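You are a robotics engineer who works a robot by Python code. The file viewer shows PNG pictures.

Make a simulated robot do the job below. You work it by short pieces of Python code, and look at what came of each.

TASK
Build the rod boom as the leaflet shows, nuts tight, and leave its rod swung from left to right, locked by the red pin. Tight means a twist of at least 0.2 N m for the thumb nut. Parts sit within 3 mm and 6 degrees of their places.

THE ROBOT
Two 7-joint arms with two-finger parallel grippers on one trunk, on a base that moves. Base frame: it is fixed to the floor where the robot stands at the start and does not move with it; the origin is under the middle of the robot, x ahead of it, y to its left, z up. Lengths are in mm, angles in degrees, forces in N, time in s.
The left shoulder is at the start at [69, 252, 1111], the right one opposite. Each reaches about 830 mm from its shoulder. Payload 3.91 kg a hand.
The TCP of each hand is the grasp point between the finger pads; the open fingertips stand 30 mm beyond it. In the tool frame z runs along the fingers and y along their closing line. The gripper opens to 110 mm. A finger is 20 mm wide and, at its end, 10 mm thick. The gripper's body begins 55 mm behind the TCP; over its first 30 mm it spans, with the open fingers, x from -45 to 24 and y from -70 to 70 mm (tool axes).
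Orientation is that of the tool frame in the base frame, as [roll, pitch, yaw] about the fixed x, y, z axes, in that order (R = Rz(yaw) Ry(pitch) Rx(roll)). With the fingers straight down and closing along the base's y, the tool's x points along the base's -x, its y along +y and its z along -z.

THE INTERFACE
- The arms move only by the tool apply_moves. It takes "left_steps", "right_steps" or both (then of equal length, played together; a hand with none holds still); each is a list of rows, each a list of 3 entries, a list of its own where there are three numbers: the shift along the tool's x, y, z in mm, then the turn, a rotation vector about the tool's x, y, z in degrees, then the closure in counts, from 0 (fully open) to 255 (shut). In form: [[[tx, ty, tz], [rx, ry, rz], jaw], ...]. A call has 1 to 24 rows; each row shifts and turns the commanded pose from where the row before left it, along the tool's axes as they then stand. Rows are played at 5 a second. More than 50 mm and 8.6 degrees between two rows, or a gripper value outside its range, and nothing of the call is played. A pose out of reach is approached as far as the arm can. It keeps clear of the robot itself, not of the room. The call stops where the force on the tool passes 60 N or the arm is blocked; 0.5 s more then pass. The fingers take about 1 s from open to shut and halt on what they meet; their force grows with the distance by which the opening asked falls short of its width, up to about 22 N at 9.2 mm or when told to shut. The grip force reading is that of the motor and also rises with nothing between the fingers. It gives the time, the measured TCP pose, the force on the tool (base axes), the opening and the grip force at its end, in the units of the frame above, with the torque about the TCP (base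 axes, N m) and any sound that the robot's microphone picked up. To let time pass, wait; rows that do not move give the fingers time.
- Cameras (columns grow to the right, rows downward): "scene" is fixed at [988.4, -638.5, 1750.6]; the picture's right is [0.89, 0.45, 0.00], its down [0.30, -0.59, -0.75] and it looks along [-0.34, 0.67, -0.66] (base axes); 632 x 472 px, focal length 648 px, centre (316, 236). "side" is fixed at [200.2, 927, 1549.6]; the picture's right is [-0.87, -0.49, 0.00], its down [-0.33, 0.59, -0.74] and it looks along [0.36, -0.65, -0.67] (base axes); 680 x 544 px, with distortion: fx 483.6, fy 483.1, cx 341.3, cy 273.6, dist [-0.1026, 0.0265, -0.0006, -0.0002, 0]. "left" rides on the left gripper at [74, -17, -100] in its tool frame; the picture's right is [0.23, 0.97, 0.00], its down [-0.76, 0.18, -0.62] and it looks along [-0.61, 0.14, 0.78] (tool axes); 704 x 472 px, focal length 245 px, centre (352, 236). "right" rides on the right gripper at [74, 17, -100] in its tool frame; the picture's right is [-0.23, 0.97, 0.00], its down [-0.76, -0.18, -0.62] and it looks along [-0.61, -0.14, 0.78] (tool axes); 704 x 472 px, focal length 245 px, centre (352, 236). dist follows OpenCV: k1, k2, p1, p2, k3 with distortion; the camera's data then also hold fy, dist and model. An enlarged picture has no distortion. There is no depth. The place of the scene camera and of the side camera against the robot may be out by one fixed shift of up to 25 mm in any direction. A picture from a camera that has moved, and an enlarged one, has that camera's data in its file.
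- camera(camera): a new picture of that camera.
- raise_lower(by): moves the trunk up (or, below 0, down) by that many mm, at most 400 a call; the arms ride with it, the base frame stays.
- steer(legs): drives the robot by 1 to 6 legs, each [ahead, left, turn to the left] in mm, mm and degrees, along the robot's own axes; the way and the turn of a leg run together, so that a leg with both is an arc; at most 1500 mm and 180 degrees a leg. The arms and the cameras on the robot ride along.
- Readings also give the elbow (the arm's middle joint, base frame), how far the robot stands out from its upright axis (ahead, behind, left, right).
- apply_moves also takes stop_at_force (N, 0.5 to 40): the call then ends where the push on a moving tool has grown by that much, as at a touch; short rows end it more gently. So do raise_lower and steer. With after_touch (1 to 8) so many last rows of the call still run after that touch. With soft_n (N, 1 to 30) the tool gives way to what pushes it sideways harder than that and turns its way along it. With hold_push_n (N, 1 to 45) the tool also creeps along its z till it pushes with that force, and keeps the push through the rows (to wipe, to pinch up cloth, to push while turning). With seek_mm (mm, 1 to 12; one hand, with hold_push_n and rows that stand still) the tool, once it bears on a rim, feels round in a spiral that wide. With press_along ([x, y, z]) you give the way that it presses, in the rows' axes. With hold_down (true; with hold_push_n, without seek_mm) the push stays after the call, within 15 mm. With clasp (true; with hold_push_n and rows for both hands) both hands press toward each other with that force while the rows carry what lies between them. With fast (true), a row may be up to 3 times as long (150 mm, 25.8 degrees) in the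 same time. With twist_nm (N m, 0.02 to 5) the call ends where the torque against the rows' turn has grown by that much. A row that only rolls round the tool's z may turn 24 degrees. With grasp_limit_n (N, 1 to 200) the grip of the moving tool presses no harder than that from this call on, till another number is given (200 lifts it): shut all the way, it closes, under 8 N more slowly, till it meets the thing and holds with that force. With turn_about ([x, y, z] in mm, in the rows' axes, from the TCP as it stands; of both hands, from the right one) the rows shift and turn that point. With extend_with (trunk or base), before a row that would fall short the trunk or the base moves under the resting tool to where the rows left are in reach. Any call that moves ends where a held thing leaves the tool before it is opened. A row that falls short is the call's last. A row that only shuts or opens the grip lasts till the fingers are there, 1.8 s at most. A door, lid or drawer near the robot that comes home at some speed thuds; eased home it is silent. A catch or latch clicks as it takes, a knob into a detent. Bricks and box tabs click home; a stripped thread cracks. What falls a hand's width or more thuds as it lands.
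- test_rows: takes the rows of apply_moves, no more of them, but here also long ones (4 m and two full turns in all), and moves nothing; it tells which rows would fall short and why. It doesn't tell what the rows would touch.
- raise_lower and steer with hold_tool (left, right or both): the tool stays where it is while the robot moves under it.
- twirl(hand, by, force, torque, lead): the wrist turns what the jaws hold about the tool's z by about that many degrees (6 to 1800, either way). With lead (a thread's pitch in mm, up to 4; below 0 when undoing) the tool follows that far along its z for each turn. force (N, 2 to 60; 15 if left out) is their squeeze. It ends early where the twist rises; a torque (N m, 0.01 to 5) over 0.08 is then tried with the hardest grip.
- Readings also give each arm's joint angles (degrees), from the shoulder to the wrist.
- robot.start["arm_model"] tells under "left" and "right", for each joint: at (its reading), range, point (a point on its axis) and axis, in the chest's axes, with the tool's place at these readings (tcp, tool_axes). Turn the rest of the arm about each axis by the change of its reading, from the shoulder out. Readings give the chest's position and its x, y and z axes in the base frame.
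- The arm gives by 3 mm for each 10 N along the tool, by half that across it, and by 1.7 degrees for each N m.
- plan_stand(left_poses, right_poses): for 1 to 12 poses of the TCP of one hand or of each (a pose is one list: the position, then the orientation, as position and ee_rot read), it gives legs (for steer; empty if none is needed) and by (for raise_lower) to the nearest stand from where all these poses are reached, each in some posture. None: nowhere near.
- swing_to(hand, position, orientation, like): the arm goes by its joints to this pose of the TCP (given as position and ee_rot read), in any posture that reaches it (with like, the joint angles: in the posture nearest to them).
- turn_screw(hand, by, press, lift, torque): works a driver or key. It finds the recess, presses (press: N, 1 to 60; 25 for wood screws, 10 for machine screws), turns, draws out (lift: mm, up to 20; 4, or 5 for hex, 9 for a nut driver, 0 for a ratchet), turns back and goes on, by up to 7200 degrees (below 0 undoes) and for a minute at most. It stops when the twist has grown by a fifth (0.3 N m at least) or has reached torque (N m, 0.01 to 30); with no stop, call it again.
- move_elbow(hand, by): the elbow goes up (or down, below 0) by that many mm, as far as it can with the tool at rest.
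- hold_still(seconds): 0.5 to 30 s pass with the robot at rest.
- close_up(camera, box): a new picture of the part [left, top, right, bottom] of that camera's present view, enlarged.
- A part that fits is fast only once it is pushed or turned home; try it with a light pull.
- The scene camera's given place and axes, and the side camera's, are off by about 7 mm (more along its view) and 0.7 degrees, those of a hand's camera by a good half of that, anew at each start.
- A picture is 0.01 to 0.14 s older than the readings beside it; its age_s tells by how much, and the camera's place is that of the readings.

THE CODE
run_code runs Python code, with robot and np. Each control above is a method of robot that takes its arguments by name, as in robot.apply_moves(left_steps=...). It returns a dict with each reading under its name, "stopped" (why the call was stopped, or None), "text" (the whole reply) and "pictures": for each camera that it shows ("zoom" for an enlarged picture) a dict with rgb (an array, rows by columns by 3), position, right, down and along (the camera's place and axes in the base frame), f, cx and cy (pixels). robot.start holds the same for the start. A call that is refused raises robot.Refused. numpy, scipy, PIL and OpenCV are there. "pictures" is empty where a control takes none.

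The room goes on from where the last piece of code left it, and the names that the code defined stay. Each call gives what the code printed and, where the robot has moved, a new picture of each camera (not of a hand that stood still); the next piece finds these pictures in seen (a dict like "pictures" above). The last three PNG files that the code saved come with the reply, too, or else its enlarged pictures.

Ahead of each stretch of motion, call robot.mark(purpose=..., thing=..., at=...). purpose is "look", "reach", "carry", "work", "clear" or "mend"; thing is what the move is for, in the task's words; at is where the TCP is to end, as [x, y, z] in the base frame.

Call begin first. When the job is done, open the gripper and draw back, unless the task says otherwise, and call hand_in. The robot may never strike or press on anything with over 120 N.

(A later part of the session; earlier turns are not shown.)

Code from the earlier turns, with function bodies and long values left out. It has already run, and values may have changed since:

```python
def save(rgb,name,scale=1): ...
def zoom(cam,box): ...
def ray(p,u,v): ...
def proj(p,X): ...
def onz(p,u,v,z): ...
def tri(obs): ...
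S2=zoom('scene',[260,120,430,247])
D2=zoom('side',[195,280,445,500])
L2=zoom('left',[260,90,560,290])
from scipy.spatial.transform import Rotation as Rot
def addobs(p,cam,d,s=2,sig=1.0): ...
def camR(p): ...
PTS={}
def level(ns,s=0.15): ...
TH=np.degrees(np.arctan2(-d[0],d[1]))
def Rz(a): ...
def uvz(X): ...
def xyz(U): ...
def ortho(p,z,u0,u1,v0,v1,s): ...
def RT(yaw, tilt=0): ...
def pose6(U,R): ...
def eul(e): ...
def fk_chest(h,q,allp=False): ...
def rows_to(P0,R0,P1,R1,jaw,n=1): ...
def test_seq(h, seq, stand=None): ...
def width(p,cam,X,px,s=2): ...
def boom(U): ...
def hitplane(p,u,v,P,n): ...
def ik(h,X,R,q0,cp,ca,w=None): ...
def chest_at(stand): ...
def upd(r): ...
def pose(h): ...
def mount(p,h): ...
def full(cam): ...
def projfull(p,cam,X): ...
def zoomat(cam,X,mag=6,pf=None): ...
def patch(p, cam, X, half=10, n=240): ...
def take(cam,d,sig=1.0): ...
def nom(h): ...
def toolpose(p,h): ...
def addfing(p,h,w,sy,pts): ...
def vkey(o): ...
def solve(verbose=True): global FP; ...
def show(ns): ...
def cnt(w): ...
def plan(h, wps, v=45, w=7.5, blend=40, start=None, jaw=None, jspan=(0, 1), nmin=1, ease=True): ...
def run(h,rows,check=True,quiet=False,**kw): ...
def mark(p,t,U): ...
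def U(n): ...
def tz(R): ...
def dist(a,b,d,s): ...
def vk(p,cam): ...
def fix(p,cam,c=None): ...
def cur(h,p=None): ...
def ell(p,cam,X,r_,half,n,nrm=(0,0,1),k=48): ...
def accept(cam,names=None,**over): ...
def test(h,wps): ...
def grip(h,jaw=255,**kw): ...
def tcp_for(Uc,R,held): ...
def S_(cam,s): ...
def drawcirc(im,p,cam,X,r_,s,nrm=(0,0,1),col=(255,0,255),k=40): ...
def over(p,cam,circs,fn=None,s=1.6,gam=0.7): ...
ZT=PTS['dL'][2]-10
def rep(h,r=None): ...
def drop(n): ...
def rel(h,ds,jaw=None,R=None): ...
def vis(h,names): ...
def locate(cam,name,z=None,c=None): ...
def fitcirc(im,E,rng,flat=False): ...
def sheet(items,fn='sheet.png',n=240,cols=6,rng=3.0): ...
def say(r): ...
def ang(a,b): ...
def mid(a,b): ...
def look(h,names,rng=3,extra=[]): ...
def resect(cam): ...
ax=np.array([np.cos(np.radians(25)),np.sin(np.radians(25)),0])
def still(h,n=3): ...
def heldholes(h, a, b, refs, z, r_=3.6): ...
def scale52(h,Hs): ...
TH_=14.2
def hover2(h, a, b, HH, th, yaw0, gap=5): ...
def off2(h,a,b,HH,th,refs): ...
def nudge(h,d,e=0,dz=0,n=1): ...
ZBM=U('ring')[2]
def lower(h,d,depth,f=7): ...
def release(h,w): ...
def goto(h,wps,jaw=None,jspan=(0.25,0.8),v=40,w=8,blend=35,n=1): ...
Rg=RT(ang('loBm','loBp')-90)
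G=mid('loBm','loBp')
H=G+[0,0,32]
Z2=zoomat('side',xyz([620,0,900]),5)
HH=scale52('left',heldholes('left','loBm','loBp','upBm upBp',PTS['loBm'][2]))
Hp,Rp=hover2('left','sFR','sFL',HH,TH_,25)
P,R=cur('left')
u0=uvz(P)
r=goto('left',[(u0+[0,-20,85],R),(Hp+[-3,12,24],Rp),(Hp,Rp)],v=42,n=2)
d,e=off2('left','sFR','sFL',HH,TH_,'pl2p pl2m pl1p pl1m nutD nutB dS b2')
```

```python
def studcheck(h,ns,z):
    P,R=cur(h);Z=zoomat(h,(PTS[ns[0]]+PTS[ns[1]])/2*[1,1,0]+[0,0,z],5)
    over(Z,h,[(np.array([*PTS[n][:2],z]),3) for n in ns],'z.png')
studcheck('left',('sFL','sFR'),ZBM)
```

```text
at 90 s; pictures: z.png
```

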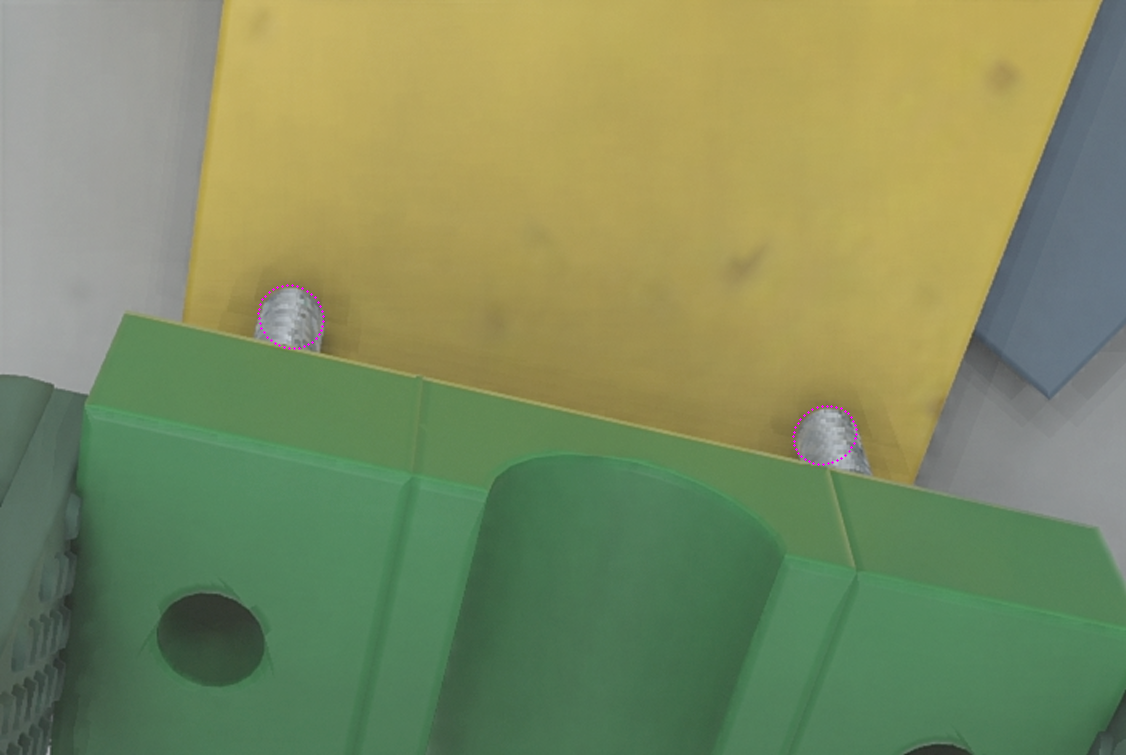

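```python
r=nudge('left',d,e,-0.8)
d,e=off2('left','sFR','sFL',HH,TH_,'pl2p pl2m nutB dS b2')
if np.hypot(d[0],d[1])<1.0:
    r=lower('left',d,-d[2]+U('sNL')[2]-ZBM+0.3)
    P,R=cur('left');print('bottom over boom',(P+R@HH.mean(0))[2]-TH_-ZBM)
```

```text
view err [-0.45 -0.84  0.78  0.02 -0.01  0.11] {'pl2p': [0.0, -0.01], 'pl2m': [-0.0, -0.03], 'nutB': [-0.03, 0.08], 'dS': [0.02, -0.04]}
left TCP [728.12  54.94 963.28] rpy [ 0.25 -0.1  25.04] read [727.7  54.8 963.7] F [-0.3 -0.3 -0.1] M [ 0.01 -0.   -0.01] w 71.1 gf 22.7 q [122.   2. -87.  76. -88.  94. -80.] t 90.2
holes now [[-0.65, -26.12, 18.1], [-0.62, 25.92, 17.71]]
offsets [-0.15  0.28  2.89] [-0.19  0.26  3.58]
shift [ 0.17 -0.27 -3.23] turn -0.05
left TCP [727.87  54.04 919.04] rpy [ 0.22 -0.16 25.05] read [729.   53.9 917.2] F [-0.2 -0.3  2.4] M [-0.1  -0.08  0.  ] w 71.1 gf 21.4 q [118.   2. -90.  77. -91.  90. -80.] t 92.9
bottom over boom 2.9847374461428444
at 93 s; pictures: scene, left, side, sheet.png
```

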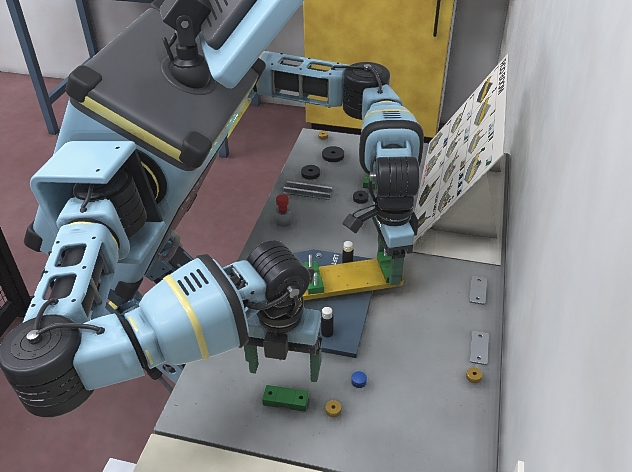

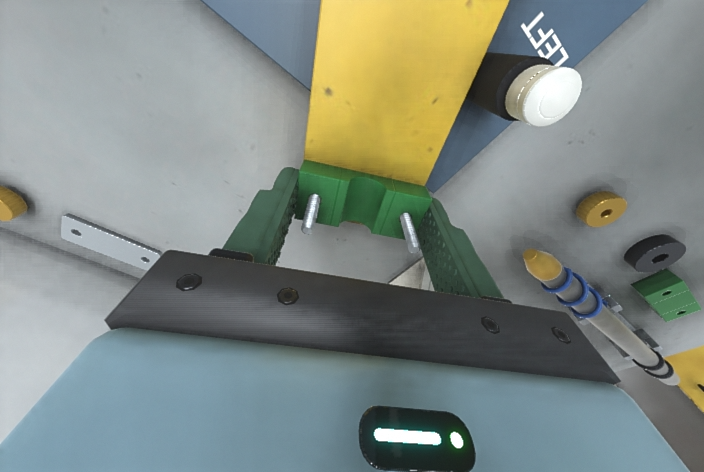

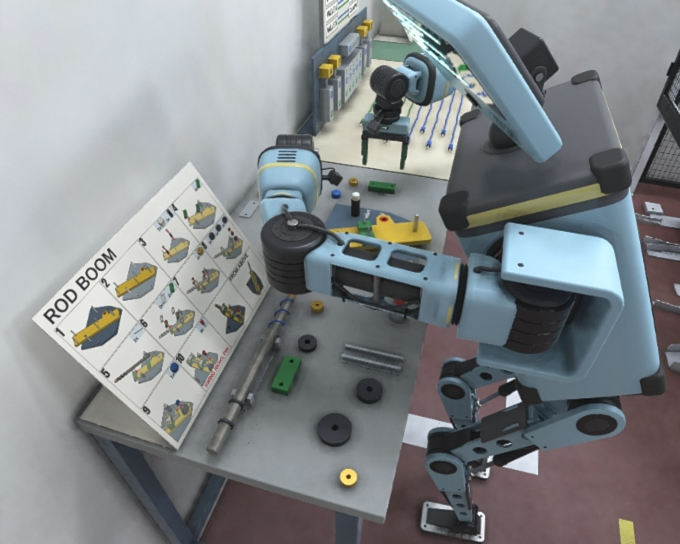

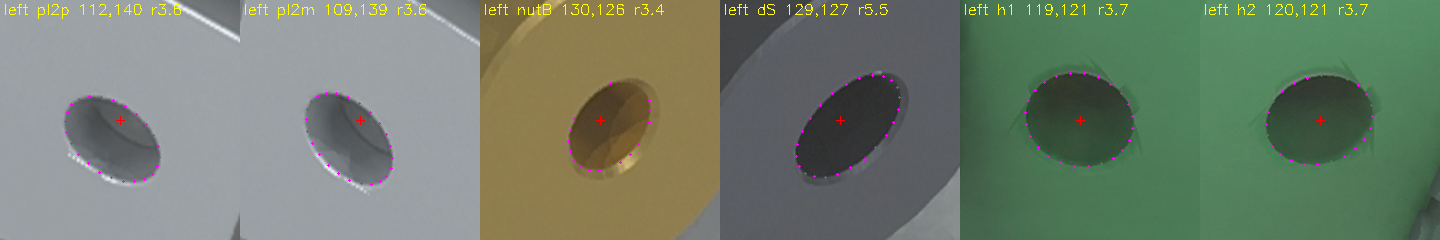

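```python
d2=fix(D2,'side');s2=fix(S2,'scene');l2=fix(L2,'left')
print('tip',U('tip'))
X,e_=tri([(d2,152/2,835/2),(s2,1082/2,108/2)]);print('end',uvz(X),e_)
zr=U('tip')[2]
for nm,(u,v) in dict(end=(152,835),cB=(224,706),cA=(275,604),rest1=(345,566),rest2=(480,290)).items(): print(nm,uvz(onz(d2,u/2,v/2,zr)).round(1))
nv=xyz([0,1,0])
def rodcircs(ur,zr,vs): return [(xyz([ur,v,zr]),r_,nv) for v,r_ in vs]
vs=[(197,3.5),(224,10),(466,13.5),(470,13.5),(503,13.5),(507,13.5),(551,10)]
over(D2,'side',rodcircs(691.8,zr,vs),'a.png',s=2);over(S2,'scene',rodcircs(691.8,zr,vs),'b.png',s=2)
```

```text
tip [691.77681499 197.04101446 875.64679766]
end [692.31175377 566.98907125 875.94490227] [np.float64(0.3416830438686619), np.float64(0.3416830438686127)]
end [692.8 566.9 875.6]
cB [691.1 520.  875.6]
cA [691.6 480.4 875.6]
rest1 [674.9 460.  875.6]
rest2 [675.7 332.4 875.6]
at 93 s; pictures: a.png, b.png
```

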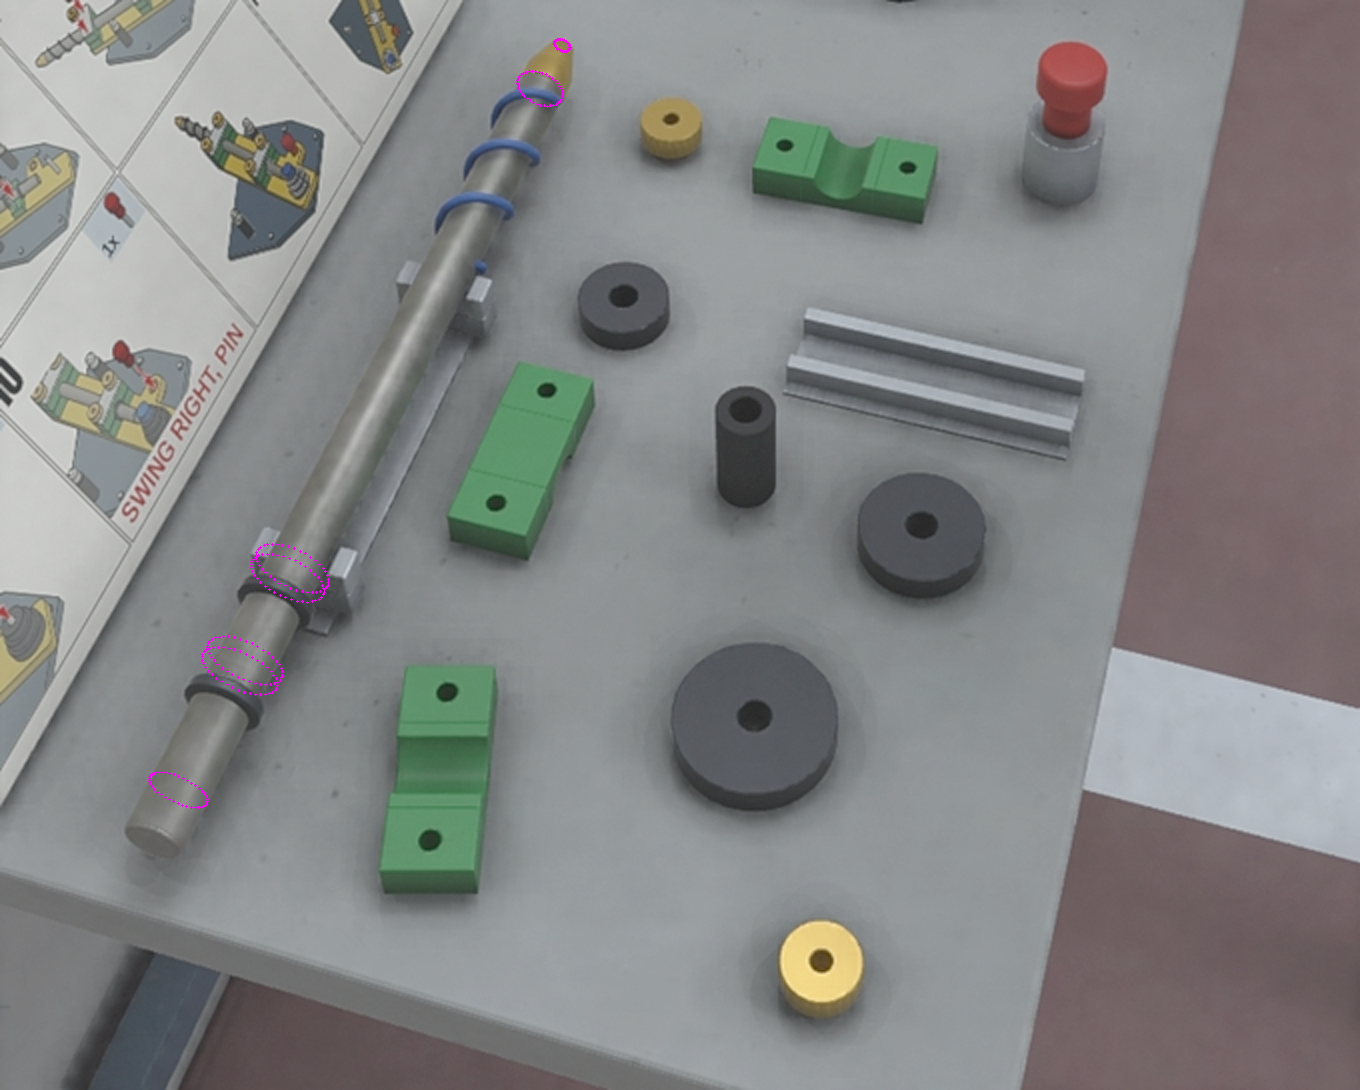

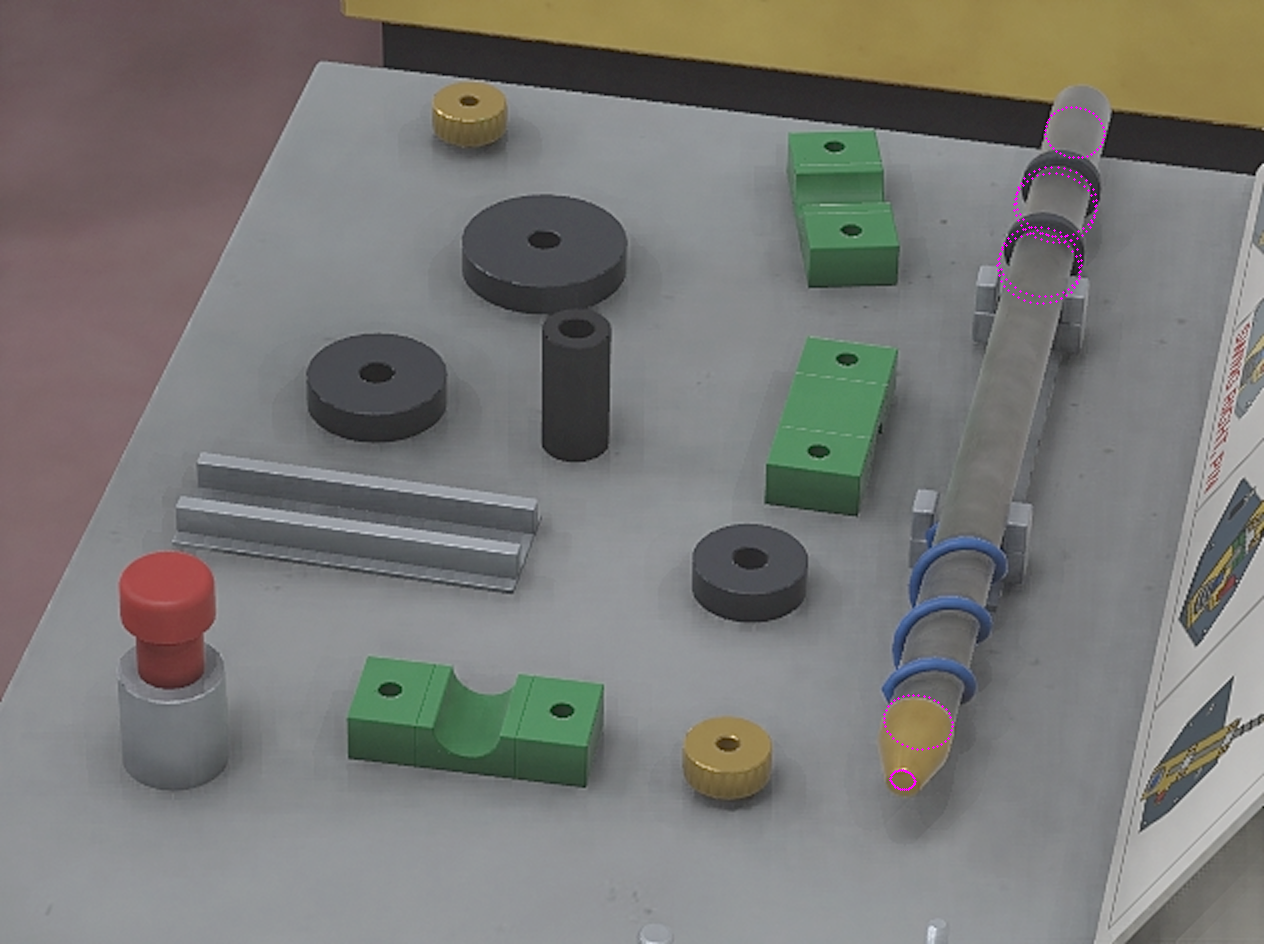

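```python
ZS=zoomat('side',xyz([692,510,876]),6);ZC=zoomat('scene',xyz([692,300,876]),6)
vs=[(478.5,13.5),(482.5,13.5),(517.5,13.5),(521.5,13.5),(567,10)]
over(ZS,'side',rodcircs(692.1,875.7,vs),'a.png',s=2)
im=over(S2,'scene',rodcircs(692.1,875.7,vs),s=5)[150:800,2400:2900];
im2=over(L2,'left',rodcircs(691.9,875.7,[(197,3.5),(221,10),(325,13),(335,13)]),s=2)[640:860,200:900]
save(im,'b.png');save(im2,'c.png',1.5)
```

```text
at 93 s; pictures: a.png, b.png, c.png
```

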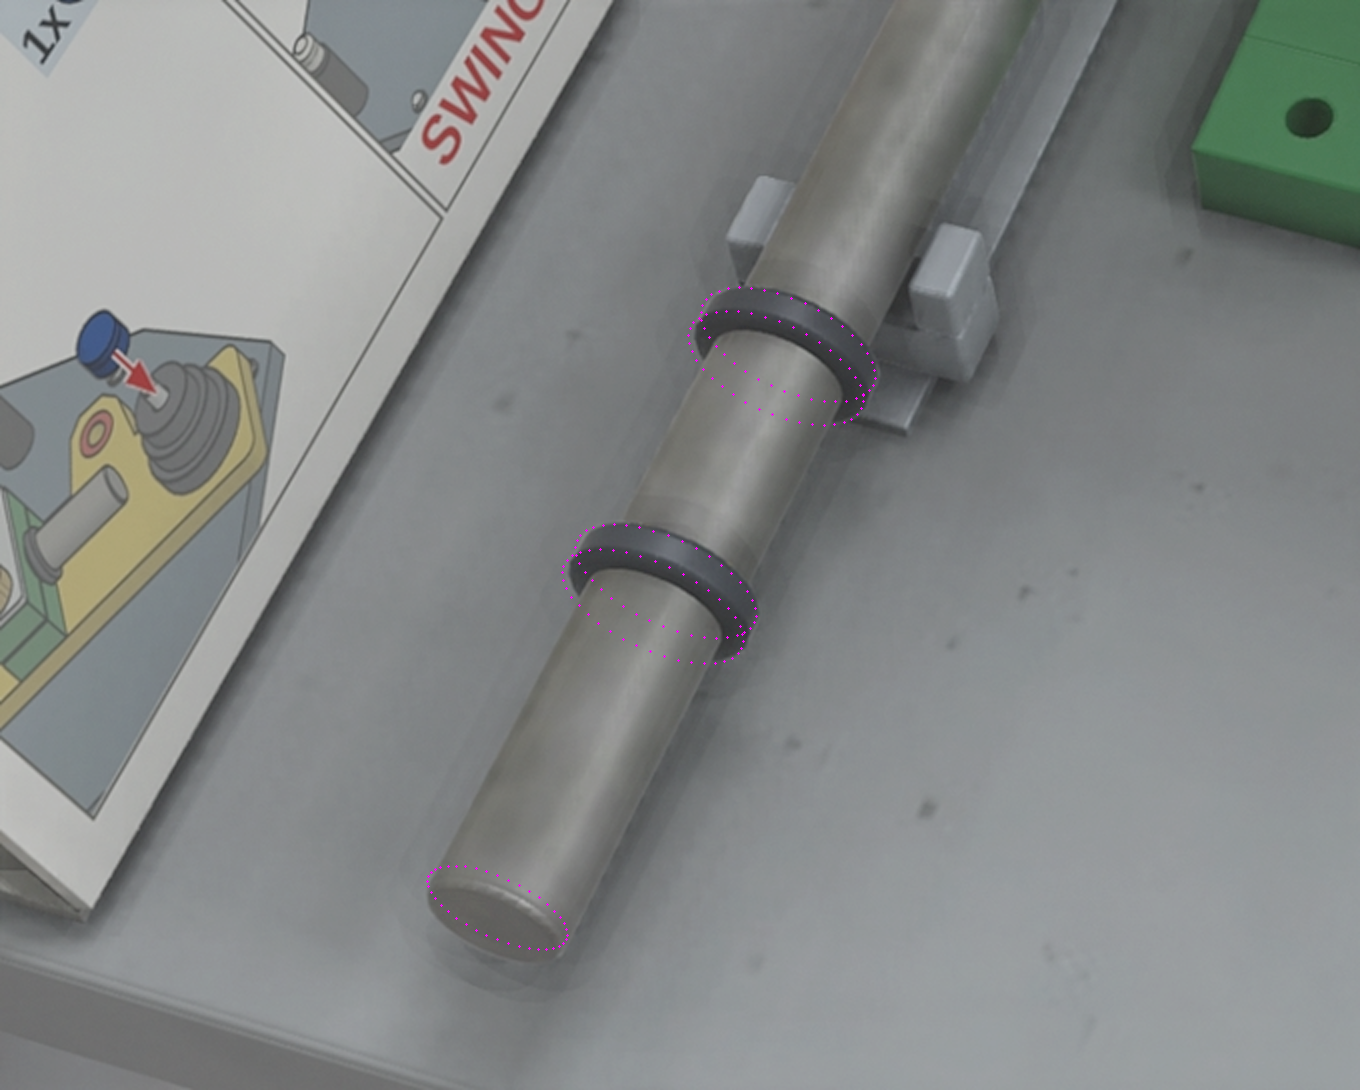

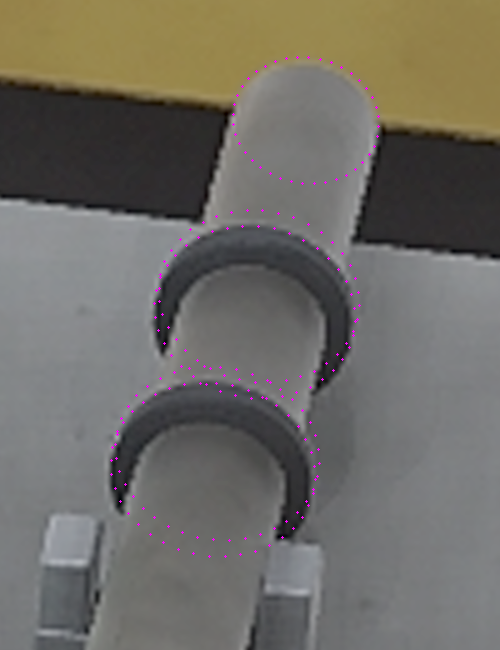

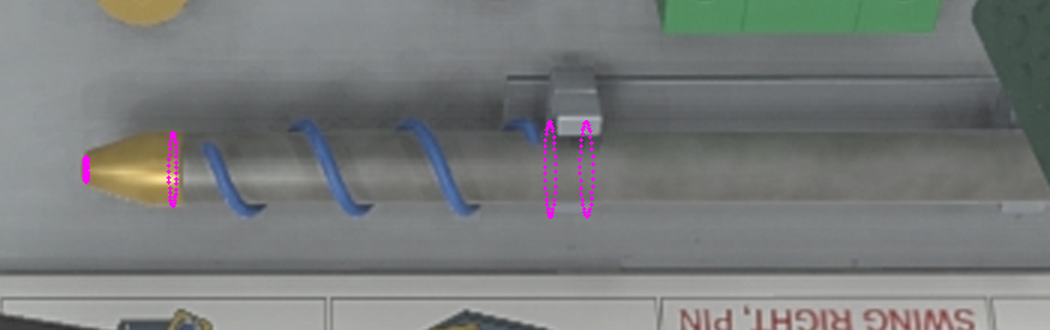

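```python
P,R=cur('left');u0=uvz(P)
ROD=np.array([692.0,388.0,875.4]);COL=np.array([692.1,499.6,875.3])
Rg=RT(90);G=ROD+[0,0,20];H=G+[0,0,35]
mark('reach','rod',G)
release('left',84)
r=goto('left',[(u0+[0,0,68],R),(H+[0,-25,45],RT(85)),(H,Rg)],v=42,jaw=cnt(36),jspan=(0.3,0.85))
look('left','upBm upBp dS dL dM')
Z=zoom('left',[260,20,460,290]);over(Z,'left',rodcircs(692,875.4,[(332,10),(360,10),(388,10),(420,10),(460,10)]),'z.png',s=2)
```

```text
left TCP [692.94 387.89 929.84] rpy [ 0.09  0.2  90.07] read [690.7 387.1 930. ] F [-0.9 -0.4  0.7] M [-0.02  0.03 -0.02] w 36.2 gf 0.1 q [119.  57. -89. 113. -89.  91. -34.] t 96.5
view err [ 0.16  0.41 -1.16 -0.09  0.07 -0.01] {'upBm': [0.03, -0.09], 'dS': [-0.07, 0.04], 'dL': [0.01, 0.06], 'dM': [0.02, -0.01]}
left TCP [692.35 387.57 931.15] rpy [ 0.15  0.12 90.15] read [690.7 387.1 930. ] F [-0.9 -0.4  0.7] M [-0.02  0.03 -0.02] w 36.2 gf 0.1 q [119.  57. -89. 113. -89.  91. -34.] t 96.5
at 96 s; pictures: scene, left, side, sheet.png, z.png
```

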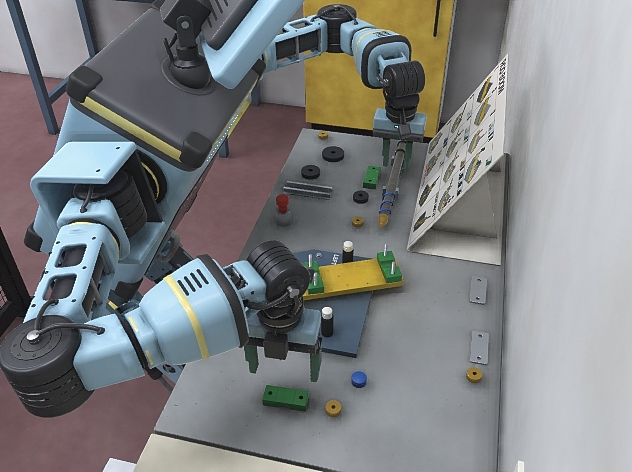

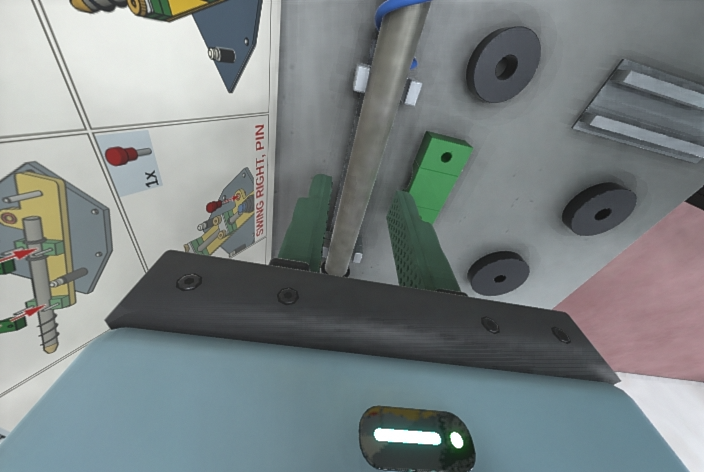

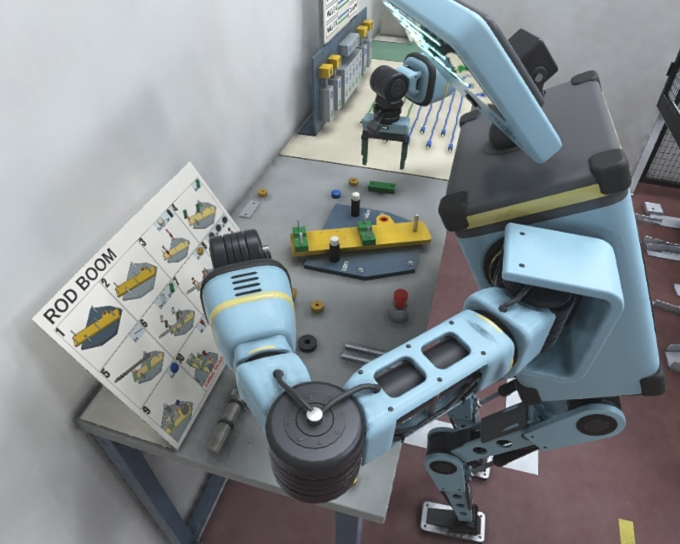

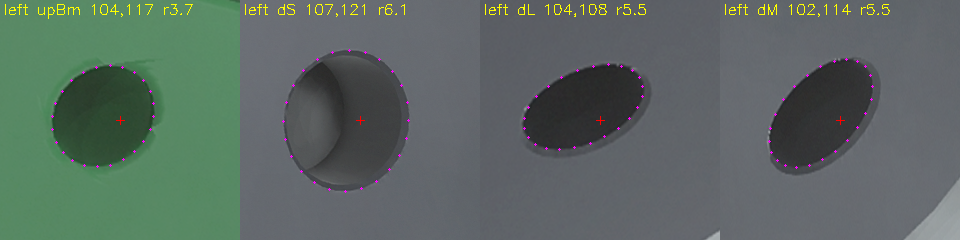

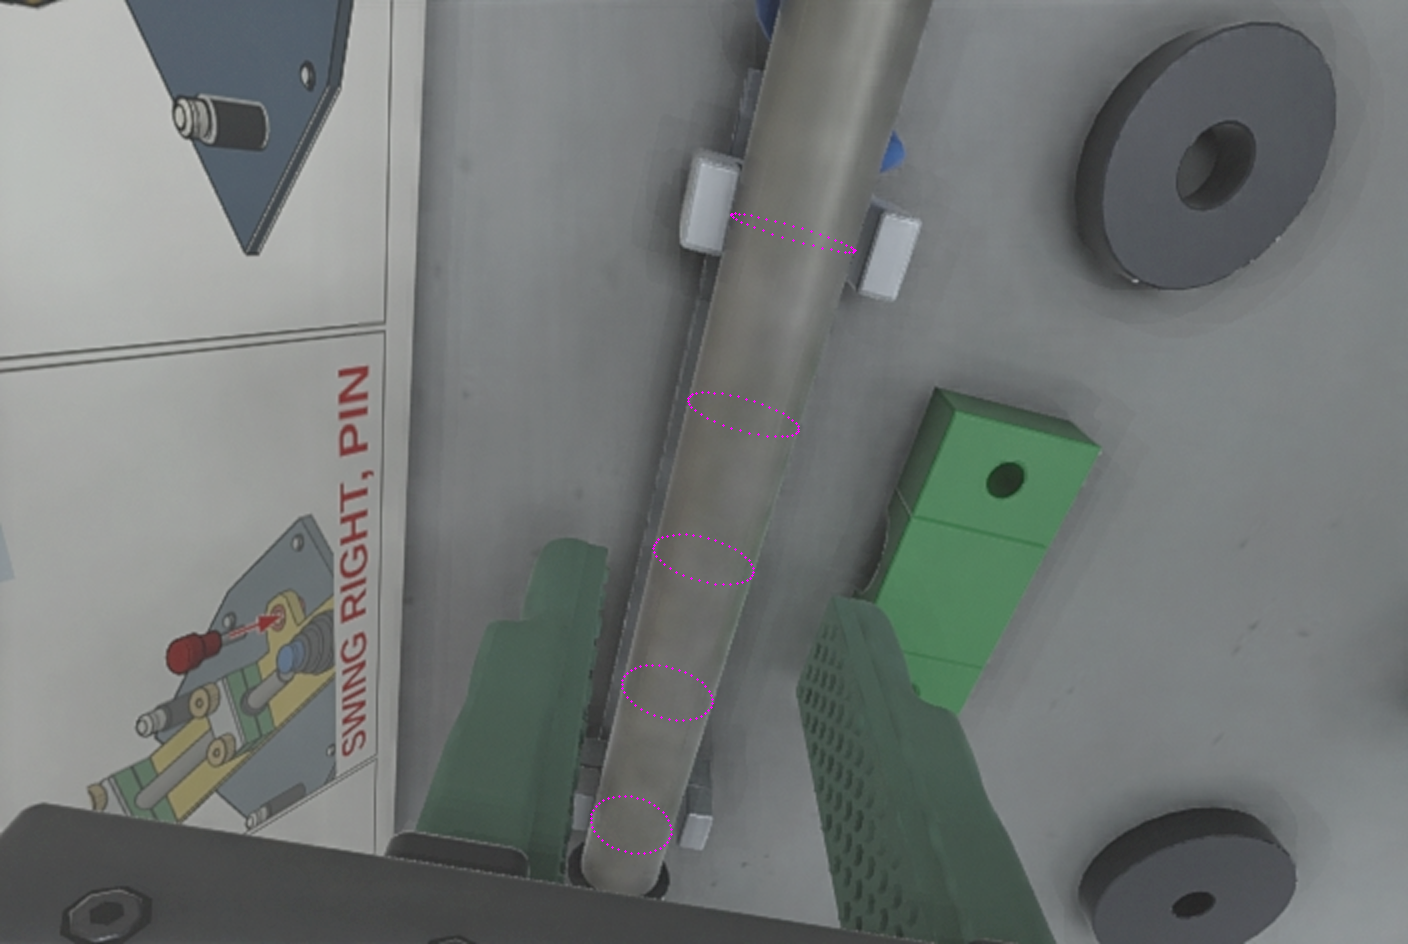

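```python
r=run('left',plan('left',[(G,Rg)],v=8),stop_at_force=5)
assert not r['stopped']
r=grip('left')
look('left','upBm upBp dS dL dM')
P,R=cur('left');COLT=R.T@(xyz(COL)-P);RODT=R.T@(xyz(ROD)-P);AXT=R.T@xyz([0,-1,0]);print(COLT,RODT,AXT)
```

```text
left TCP [692.09 390.13 893.99] rpy [ 0.08  0.11 90.02] read [691.6 389.2 894.8] F [-0.2 -0.1  0.8] M [ 0.02 -0.01  0.02] w 36.2 gf 0.1 q [115.  57. -90. 112. -93.  88. -34.] t 98.4
left TCP [690.54 389.15 893.86] rpy [ 0.01 -0.42 89.93] read [691.9 388.8 895. ] F [-3.3 -0.  -0.2] M [ 0.09  0.06 -0.04] w 19.7 gf 22.2 q [115.  57. -90. 112. -93.  88. -34.] t 99.2
  STOP None {'left_mean force': [-2.09, -0.51, 0.19]}
view err [-1.42 -0.55 -0.96 -0.03  0.07 -0.02] {'upBm': [0.03, -0.02], 'dS': [-0.09, -0.01], 'dM': [0.04, 0.02]}
left TCP [691.78 388.65 894.29] rpy [ 0.05 -0.45 90.02] read [691.9 388.8 895. ] F [-3.3 -0.  -0.2] M [ 0.09  0.06 -0.04] w 19.7 gf 22.2 q [115.  57. -90. 112. -93.  88. -34.] t 99.2
[-110.80311458   -0.36944328   19.85576787] [ 0.79270537 -0.23740672 18.88853652] [ 0.99996976  0.00028635 -0.00777163]
at 99 s; pictures: scene, left, side, sheet.png
```

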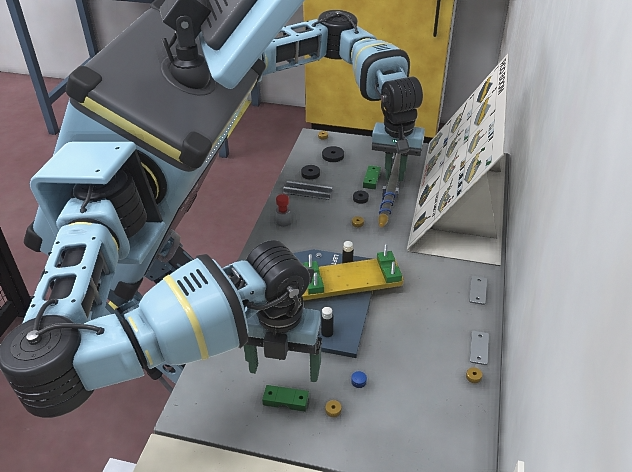

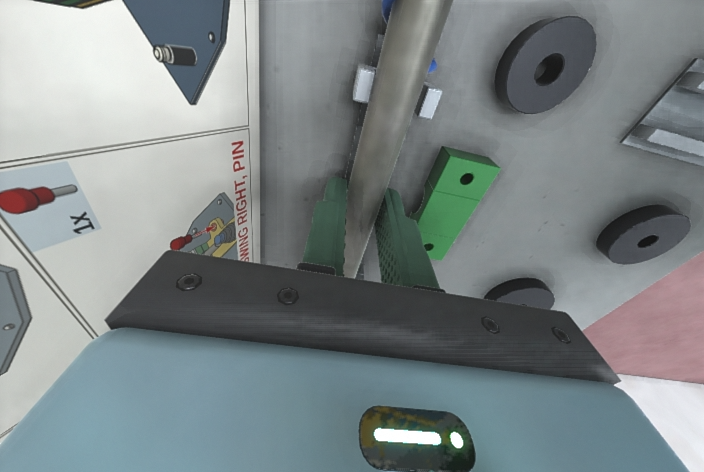

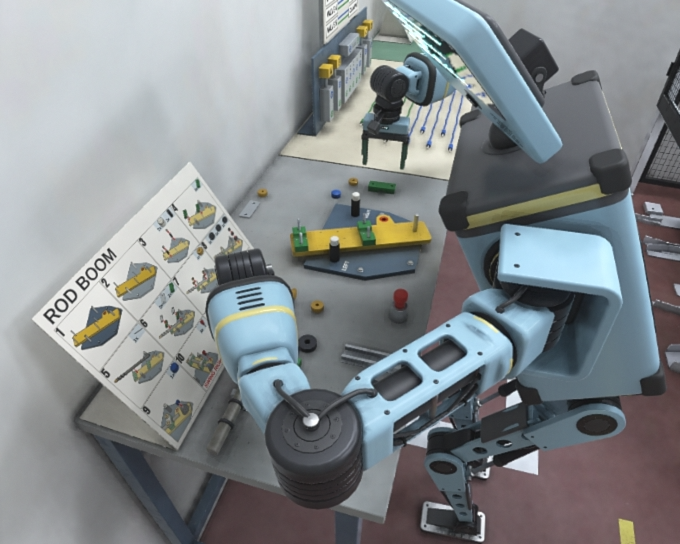

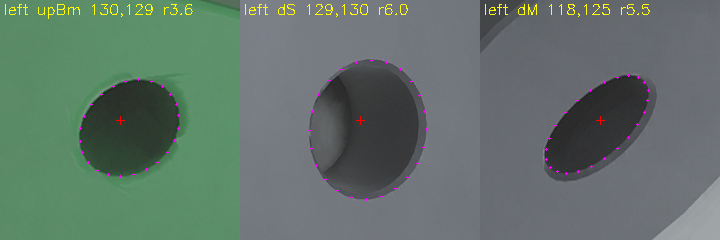

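```python
u0=uvz(P);Rlev=R.copy()
ZR=ZBM+14.5
Rp=Rz(115)@Rlev;C=mid('sNL','sNR');C[2]=ZR;Gp=tcp_for(C,Rp,COLT*[1,0,1]);print(Gp)
mark('carry','rod to the saddles',Gp)
r=run('left',plan('left',[(u0+[0,0,45],Rlev)],v=14)+still('left',2))
P,R=cur('left');PTS['rtip']=P+R@(RODT+191*AXT)
def rodcs(P,R):
    a=R@AXT;c=P+R@(COLT*[1,0,1])
    return [(c+a*s,r_,a) for s,r_ in[(302.5,3.5),(277,10),(21.5,13.2),(17.5,13.2),(-17.5,13.2),(-21.5,13.2),(-68,10)]]
over(zoomat('scene',PTS['rtip'],6),'scene',rodcs(P,R),'z.png')
```

```text
[693.55746229  38.50148278 917.44534574]
left TCP [690.83 389.02 940.61] rpy [-0.11 -0.62 89.99] read [691.1 388.5 938.9] F [ 0.1  0.4 -3.1] M [0.13 0.01 0.03] w 19.7 gf 22.2 q [122.  57. -89. 113. -88.  92. -34.] t 100.7
  STOP None {'left_mean force': [-0.31, 0.09, -3.71]}
at 101 s; pictures: scene, left, side, z.png
```

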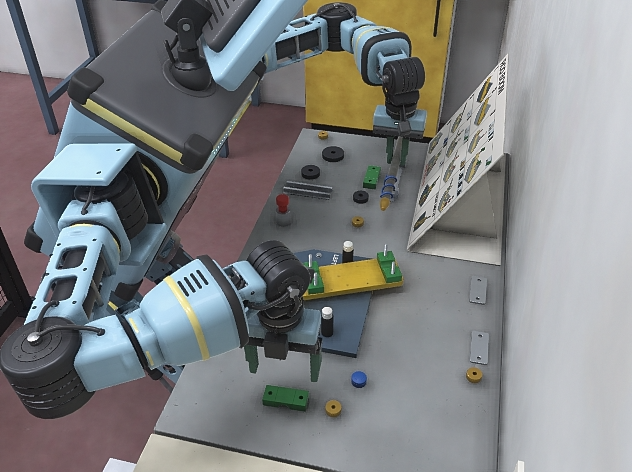

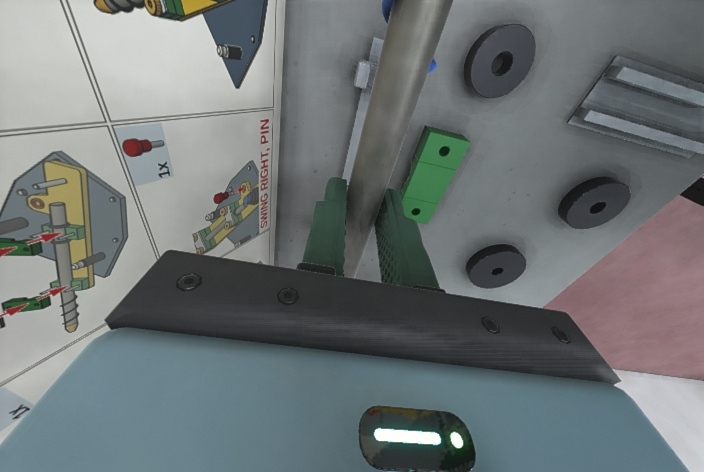

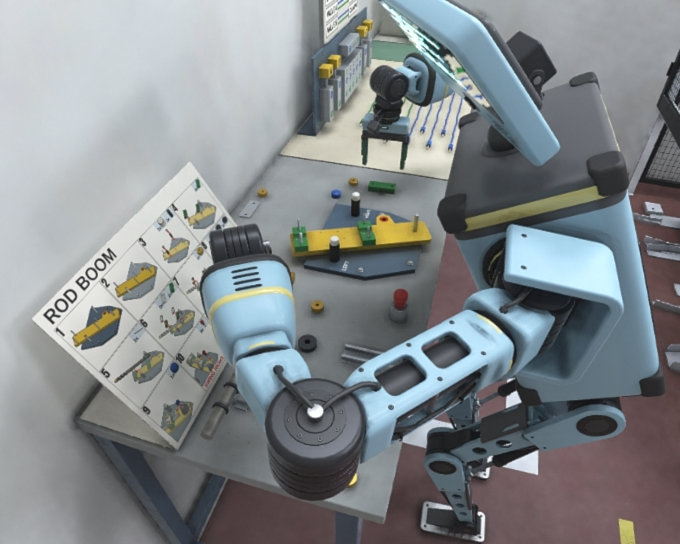

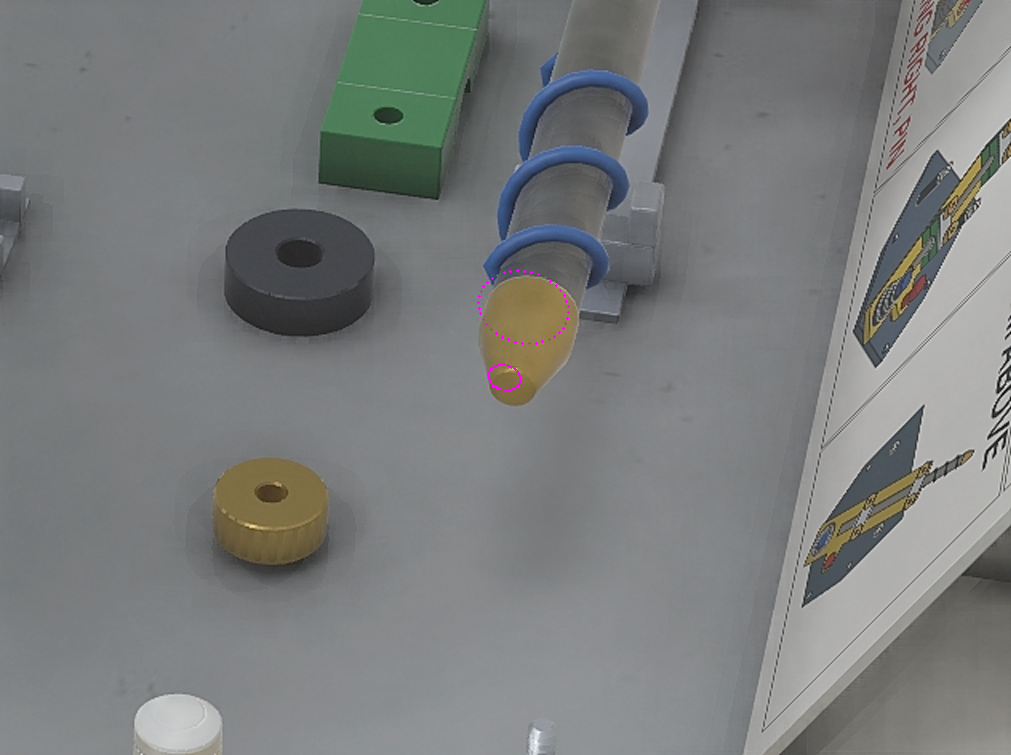

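```python
u0=uvz(P)
wps=[([690,350,984],Rz(3)@Rlev),([688,185,984],Rz(45)@Rlev),([Gp[0],Gp[1]+2,982],Rz(113)@Rlev),(Gp+[0,0,17],Rp)]
rows=plan('left',wps,v=35,w=7.5,blend=25);print(len(rows))
Pq,Rq=P.copy(),R.copy()
for t,rv,j in rows:
    Pq=Pq+Rq@np.array(t);Rq=Rq@Rot.from_rotvec(np.radians(rv)).as_matrix();print(uvz(Pq).round(),uvz(Pq+Rq@(RODT+191*AXT)).round(),uvz(Pq+Rq@(RODT-180*AXT)).round())
print(test('left',wps))
```

```text
20
[691. 380. 951.] [693. 188. 932.] [689. 559. 932.]
[690. 361. 971.] [697. 170. 952.] [684. 540. 952.]
[690. 334. 983.] [706. 143. 964.] [675. 513. 964.]
[690. 314. 984.] [730. 127. 965.] [652. 490. 965.]
[689. 285. 984.] [753. 105. 965.] [630. 455. 965.]
[689. 256. 984.] [776.  85. 965.] [608. 417. 965.]
[689. 227. 984.] [796.  69. 965.] [588. 376. 965.]
[688. 199. 984.] [816.  56. 965.] [569. 333. 965.]
[688. 178. 984.] [833.  52. 965.] [553. 296. 965.]
[689. 161. 984.] [849.  55. 965.] [540. 260. 965.]
[690. 145. 983.] [861.  61. 965.] [529. 225. 965.]
[690. 130. 983.] [872.  68. 964.] [521. 188. 964.]
[691. 114. 983.] [879.  76. 964.] [515. 150. 964.]
[691.  98. 983.] [883.  85. 964.] [512. 111. 964.]
[692.  82. 983.] [883.  94. 964.] [513.  72. 964.]
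[693.  67. 982.] [881. 102. 963.] [516.  34. 963.]
[693.  59. 982.] [875. 118. 963.] [522.   3. 963.]
[693.  45. 975.] [869. 121. 956.] [529. -26. 956.]
[694.  39. 948.] [868. 119. 929.] [530. -35. 929.]
[694.  39. 934.] [867. 120. 916.] [531. -37. 916.]
every row is in reach
at 101 s; pictures: scene, side
```

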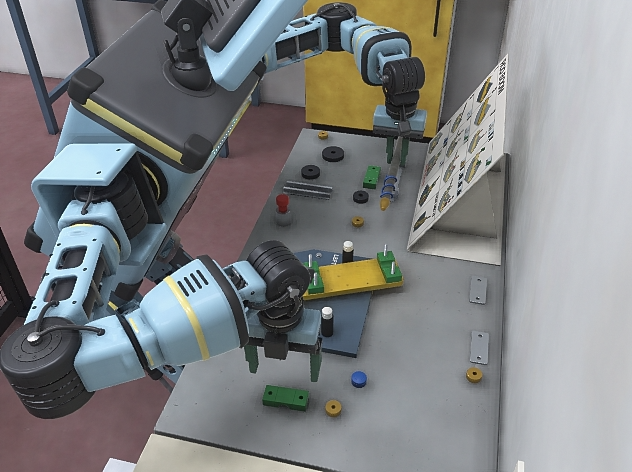

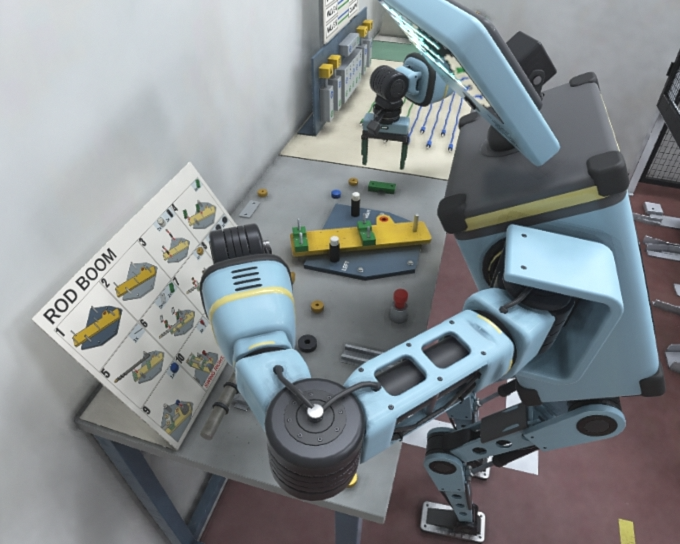

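```python
wps[-1]=(Gp+[0,0,20],Rp)
r=run('left',plan('left',wps,v=28,w=7.5,blend=22)+still('left',1))
look('left','sFL sFR sNL sNR ring b1 b2 b4 nutB pv')
P,R=cur('left');c=uvz(P+R@(COLT*[1,0,1]));print('collar centre - seat',c-C,'axis',Rz(-TH)@R@AXT,ax)
Za=zoomat('scene',P+R@(RODT+170*AXT),6);Zb=zoomat('scene',P+R@COLT,6);Zc=zoomat('left',P+R@COLT,4)
save(np.hstack([over(Za,'scene',rodcs(P,R),s=1.3),over(Zb,'scene',rodcs(P,R),s=1.3)]),'z.png');over(Zc,'left',rodcs(P,R),'z2.png')
```

```text
left TCP [695.72  37.54 938.22] rpy [   0.24   -0.55 -155.2 ] read [693.9  36.  937.3] F [ 0.6 -0.1 -3.6] M [-0.01  0.12  0.  ] w 19.7 gf 22.4 q [124.   1. -94.  82. -84.  86. 106.] t 105.5
view err [ 0.52  0.28 -0.36  0.16 -0.13  0.12] {'sFL': [0.07, 0.01], 'sFR': [-0.02, 0.08], 'b2': [-0.0, -0.09], 'nutB': [-0.04, -0.01]}
left TCP [696.14  37.17 938.22] rpy [   0.15   -0.4  -155.37] read [693.9  36.  937.3] F [ 0.6 -0.1 -3.6] M [-0.01  0.12  0.  ] w 19.7 gf 22.4 q [124.   1. -94.  82. -84.  86. 106.] t 105.5
collar centre - seat [ 2.29597518 -0.67851496 20.68559139] axis [0.90914478 0.41647939 0.00083045] [0.90630779 0.42261826 0.        ]
at 105 s; pictures: scene, left, side, sheet.png, z.png, z2.png
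```

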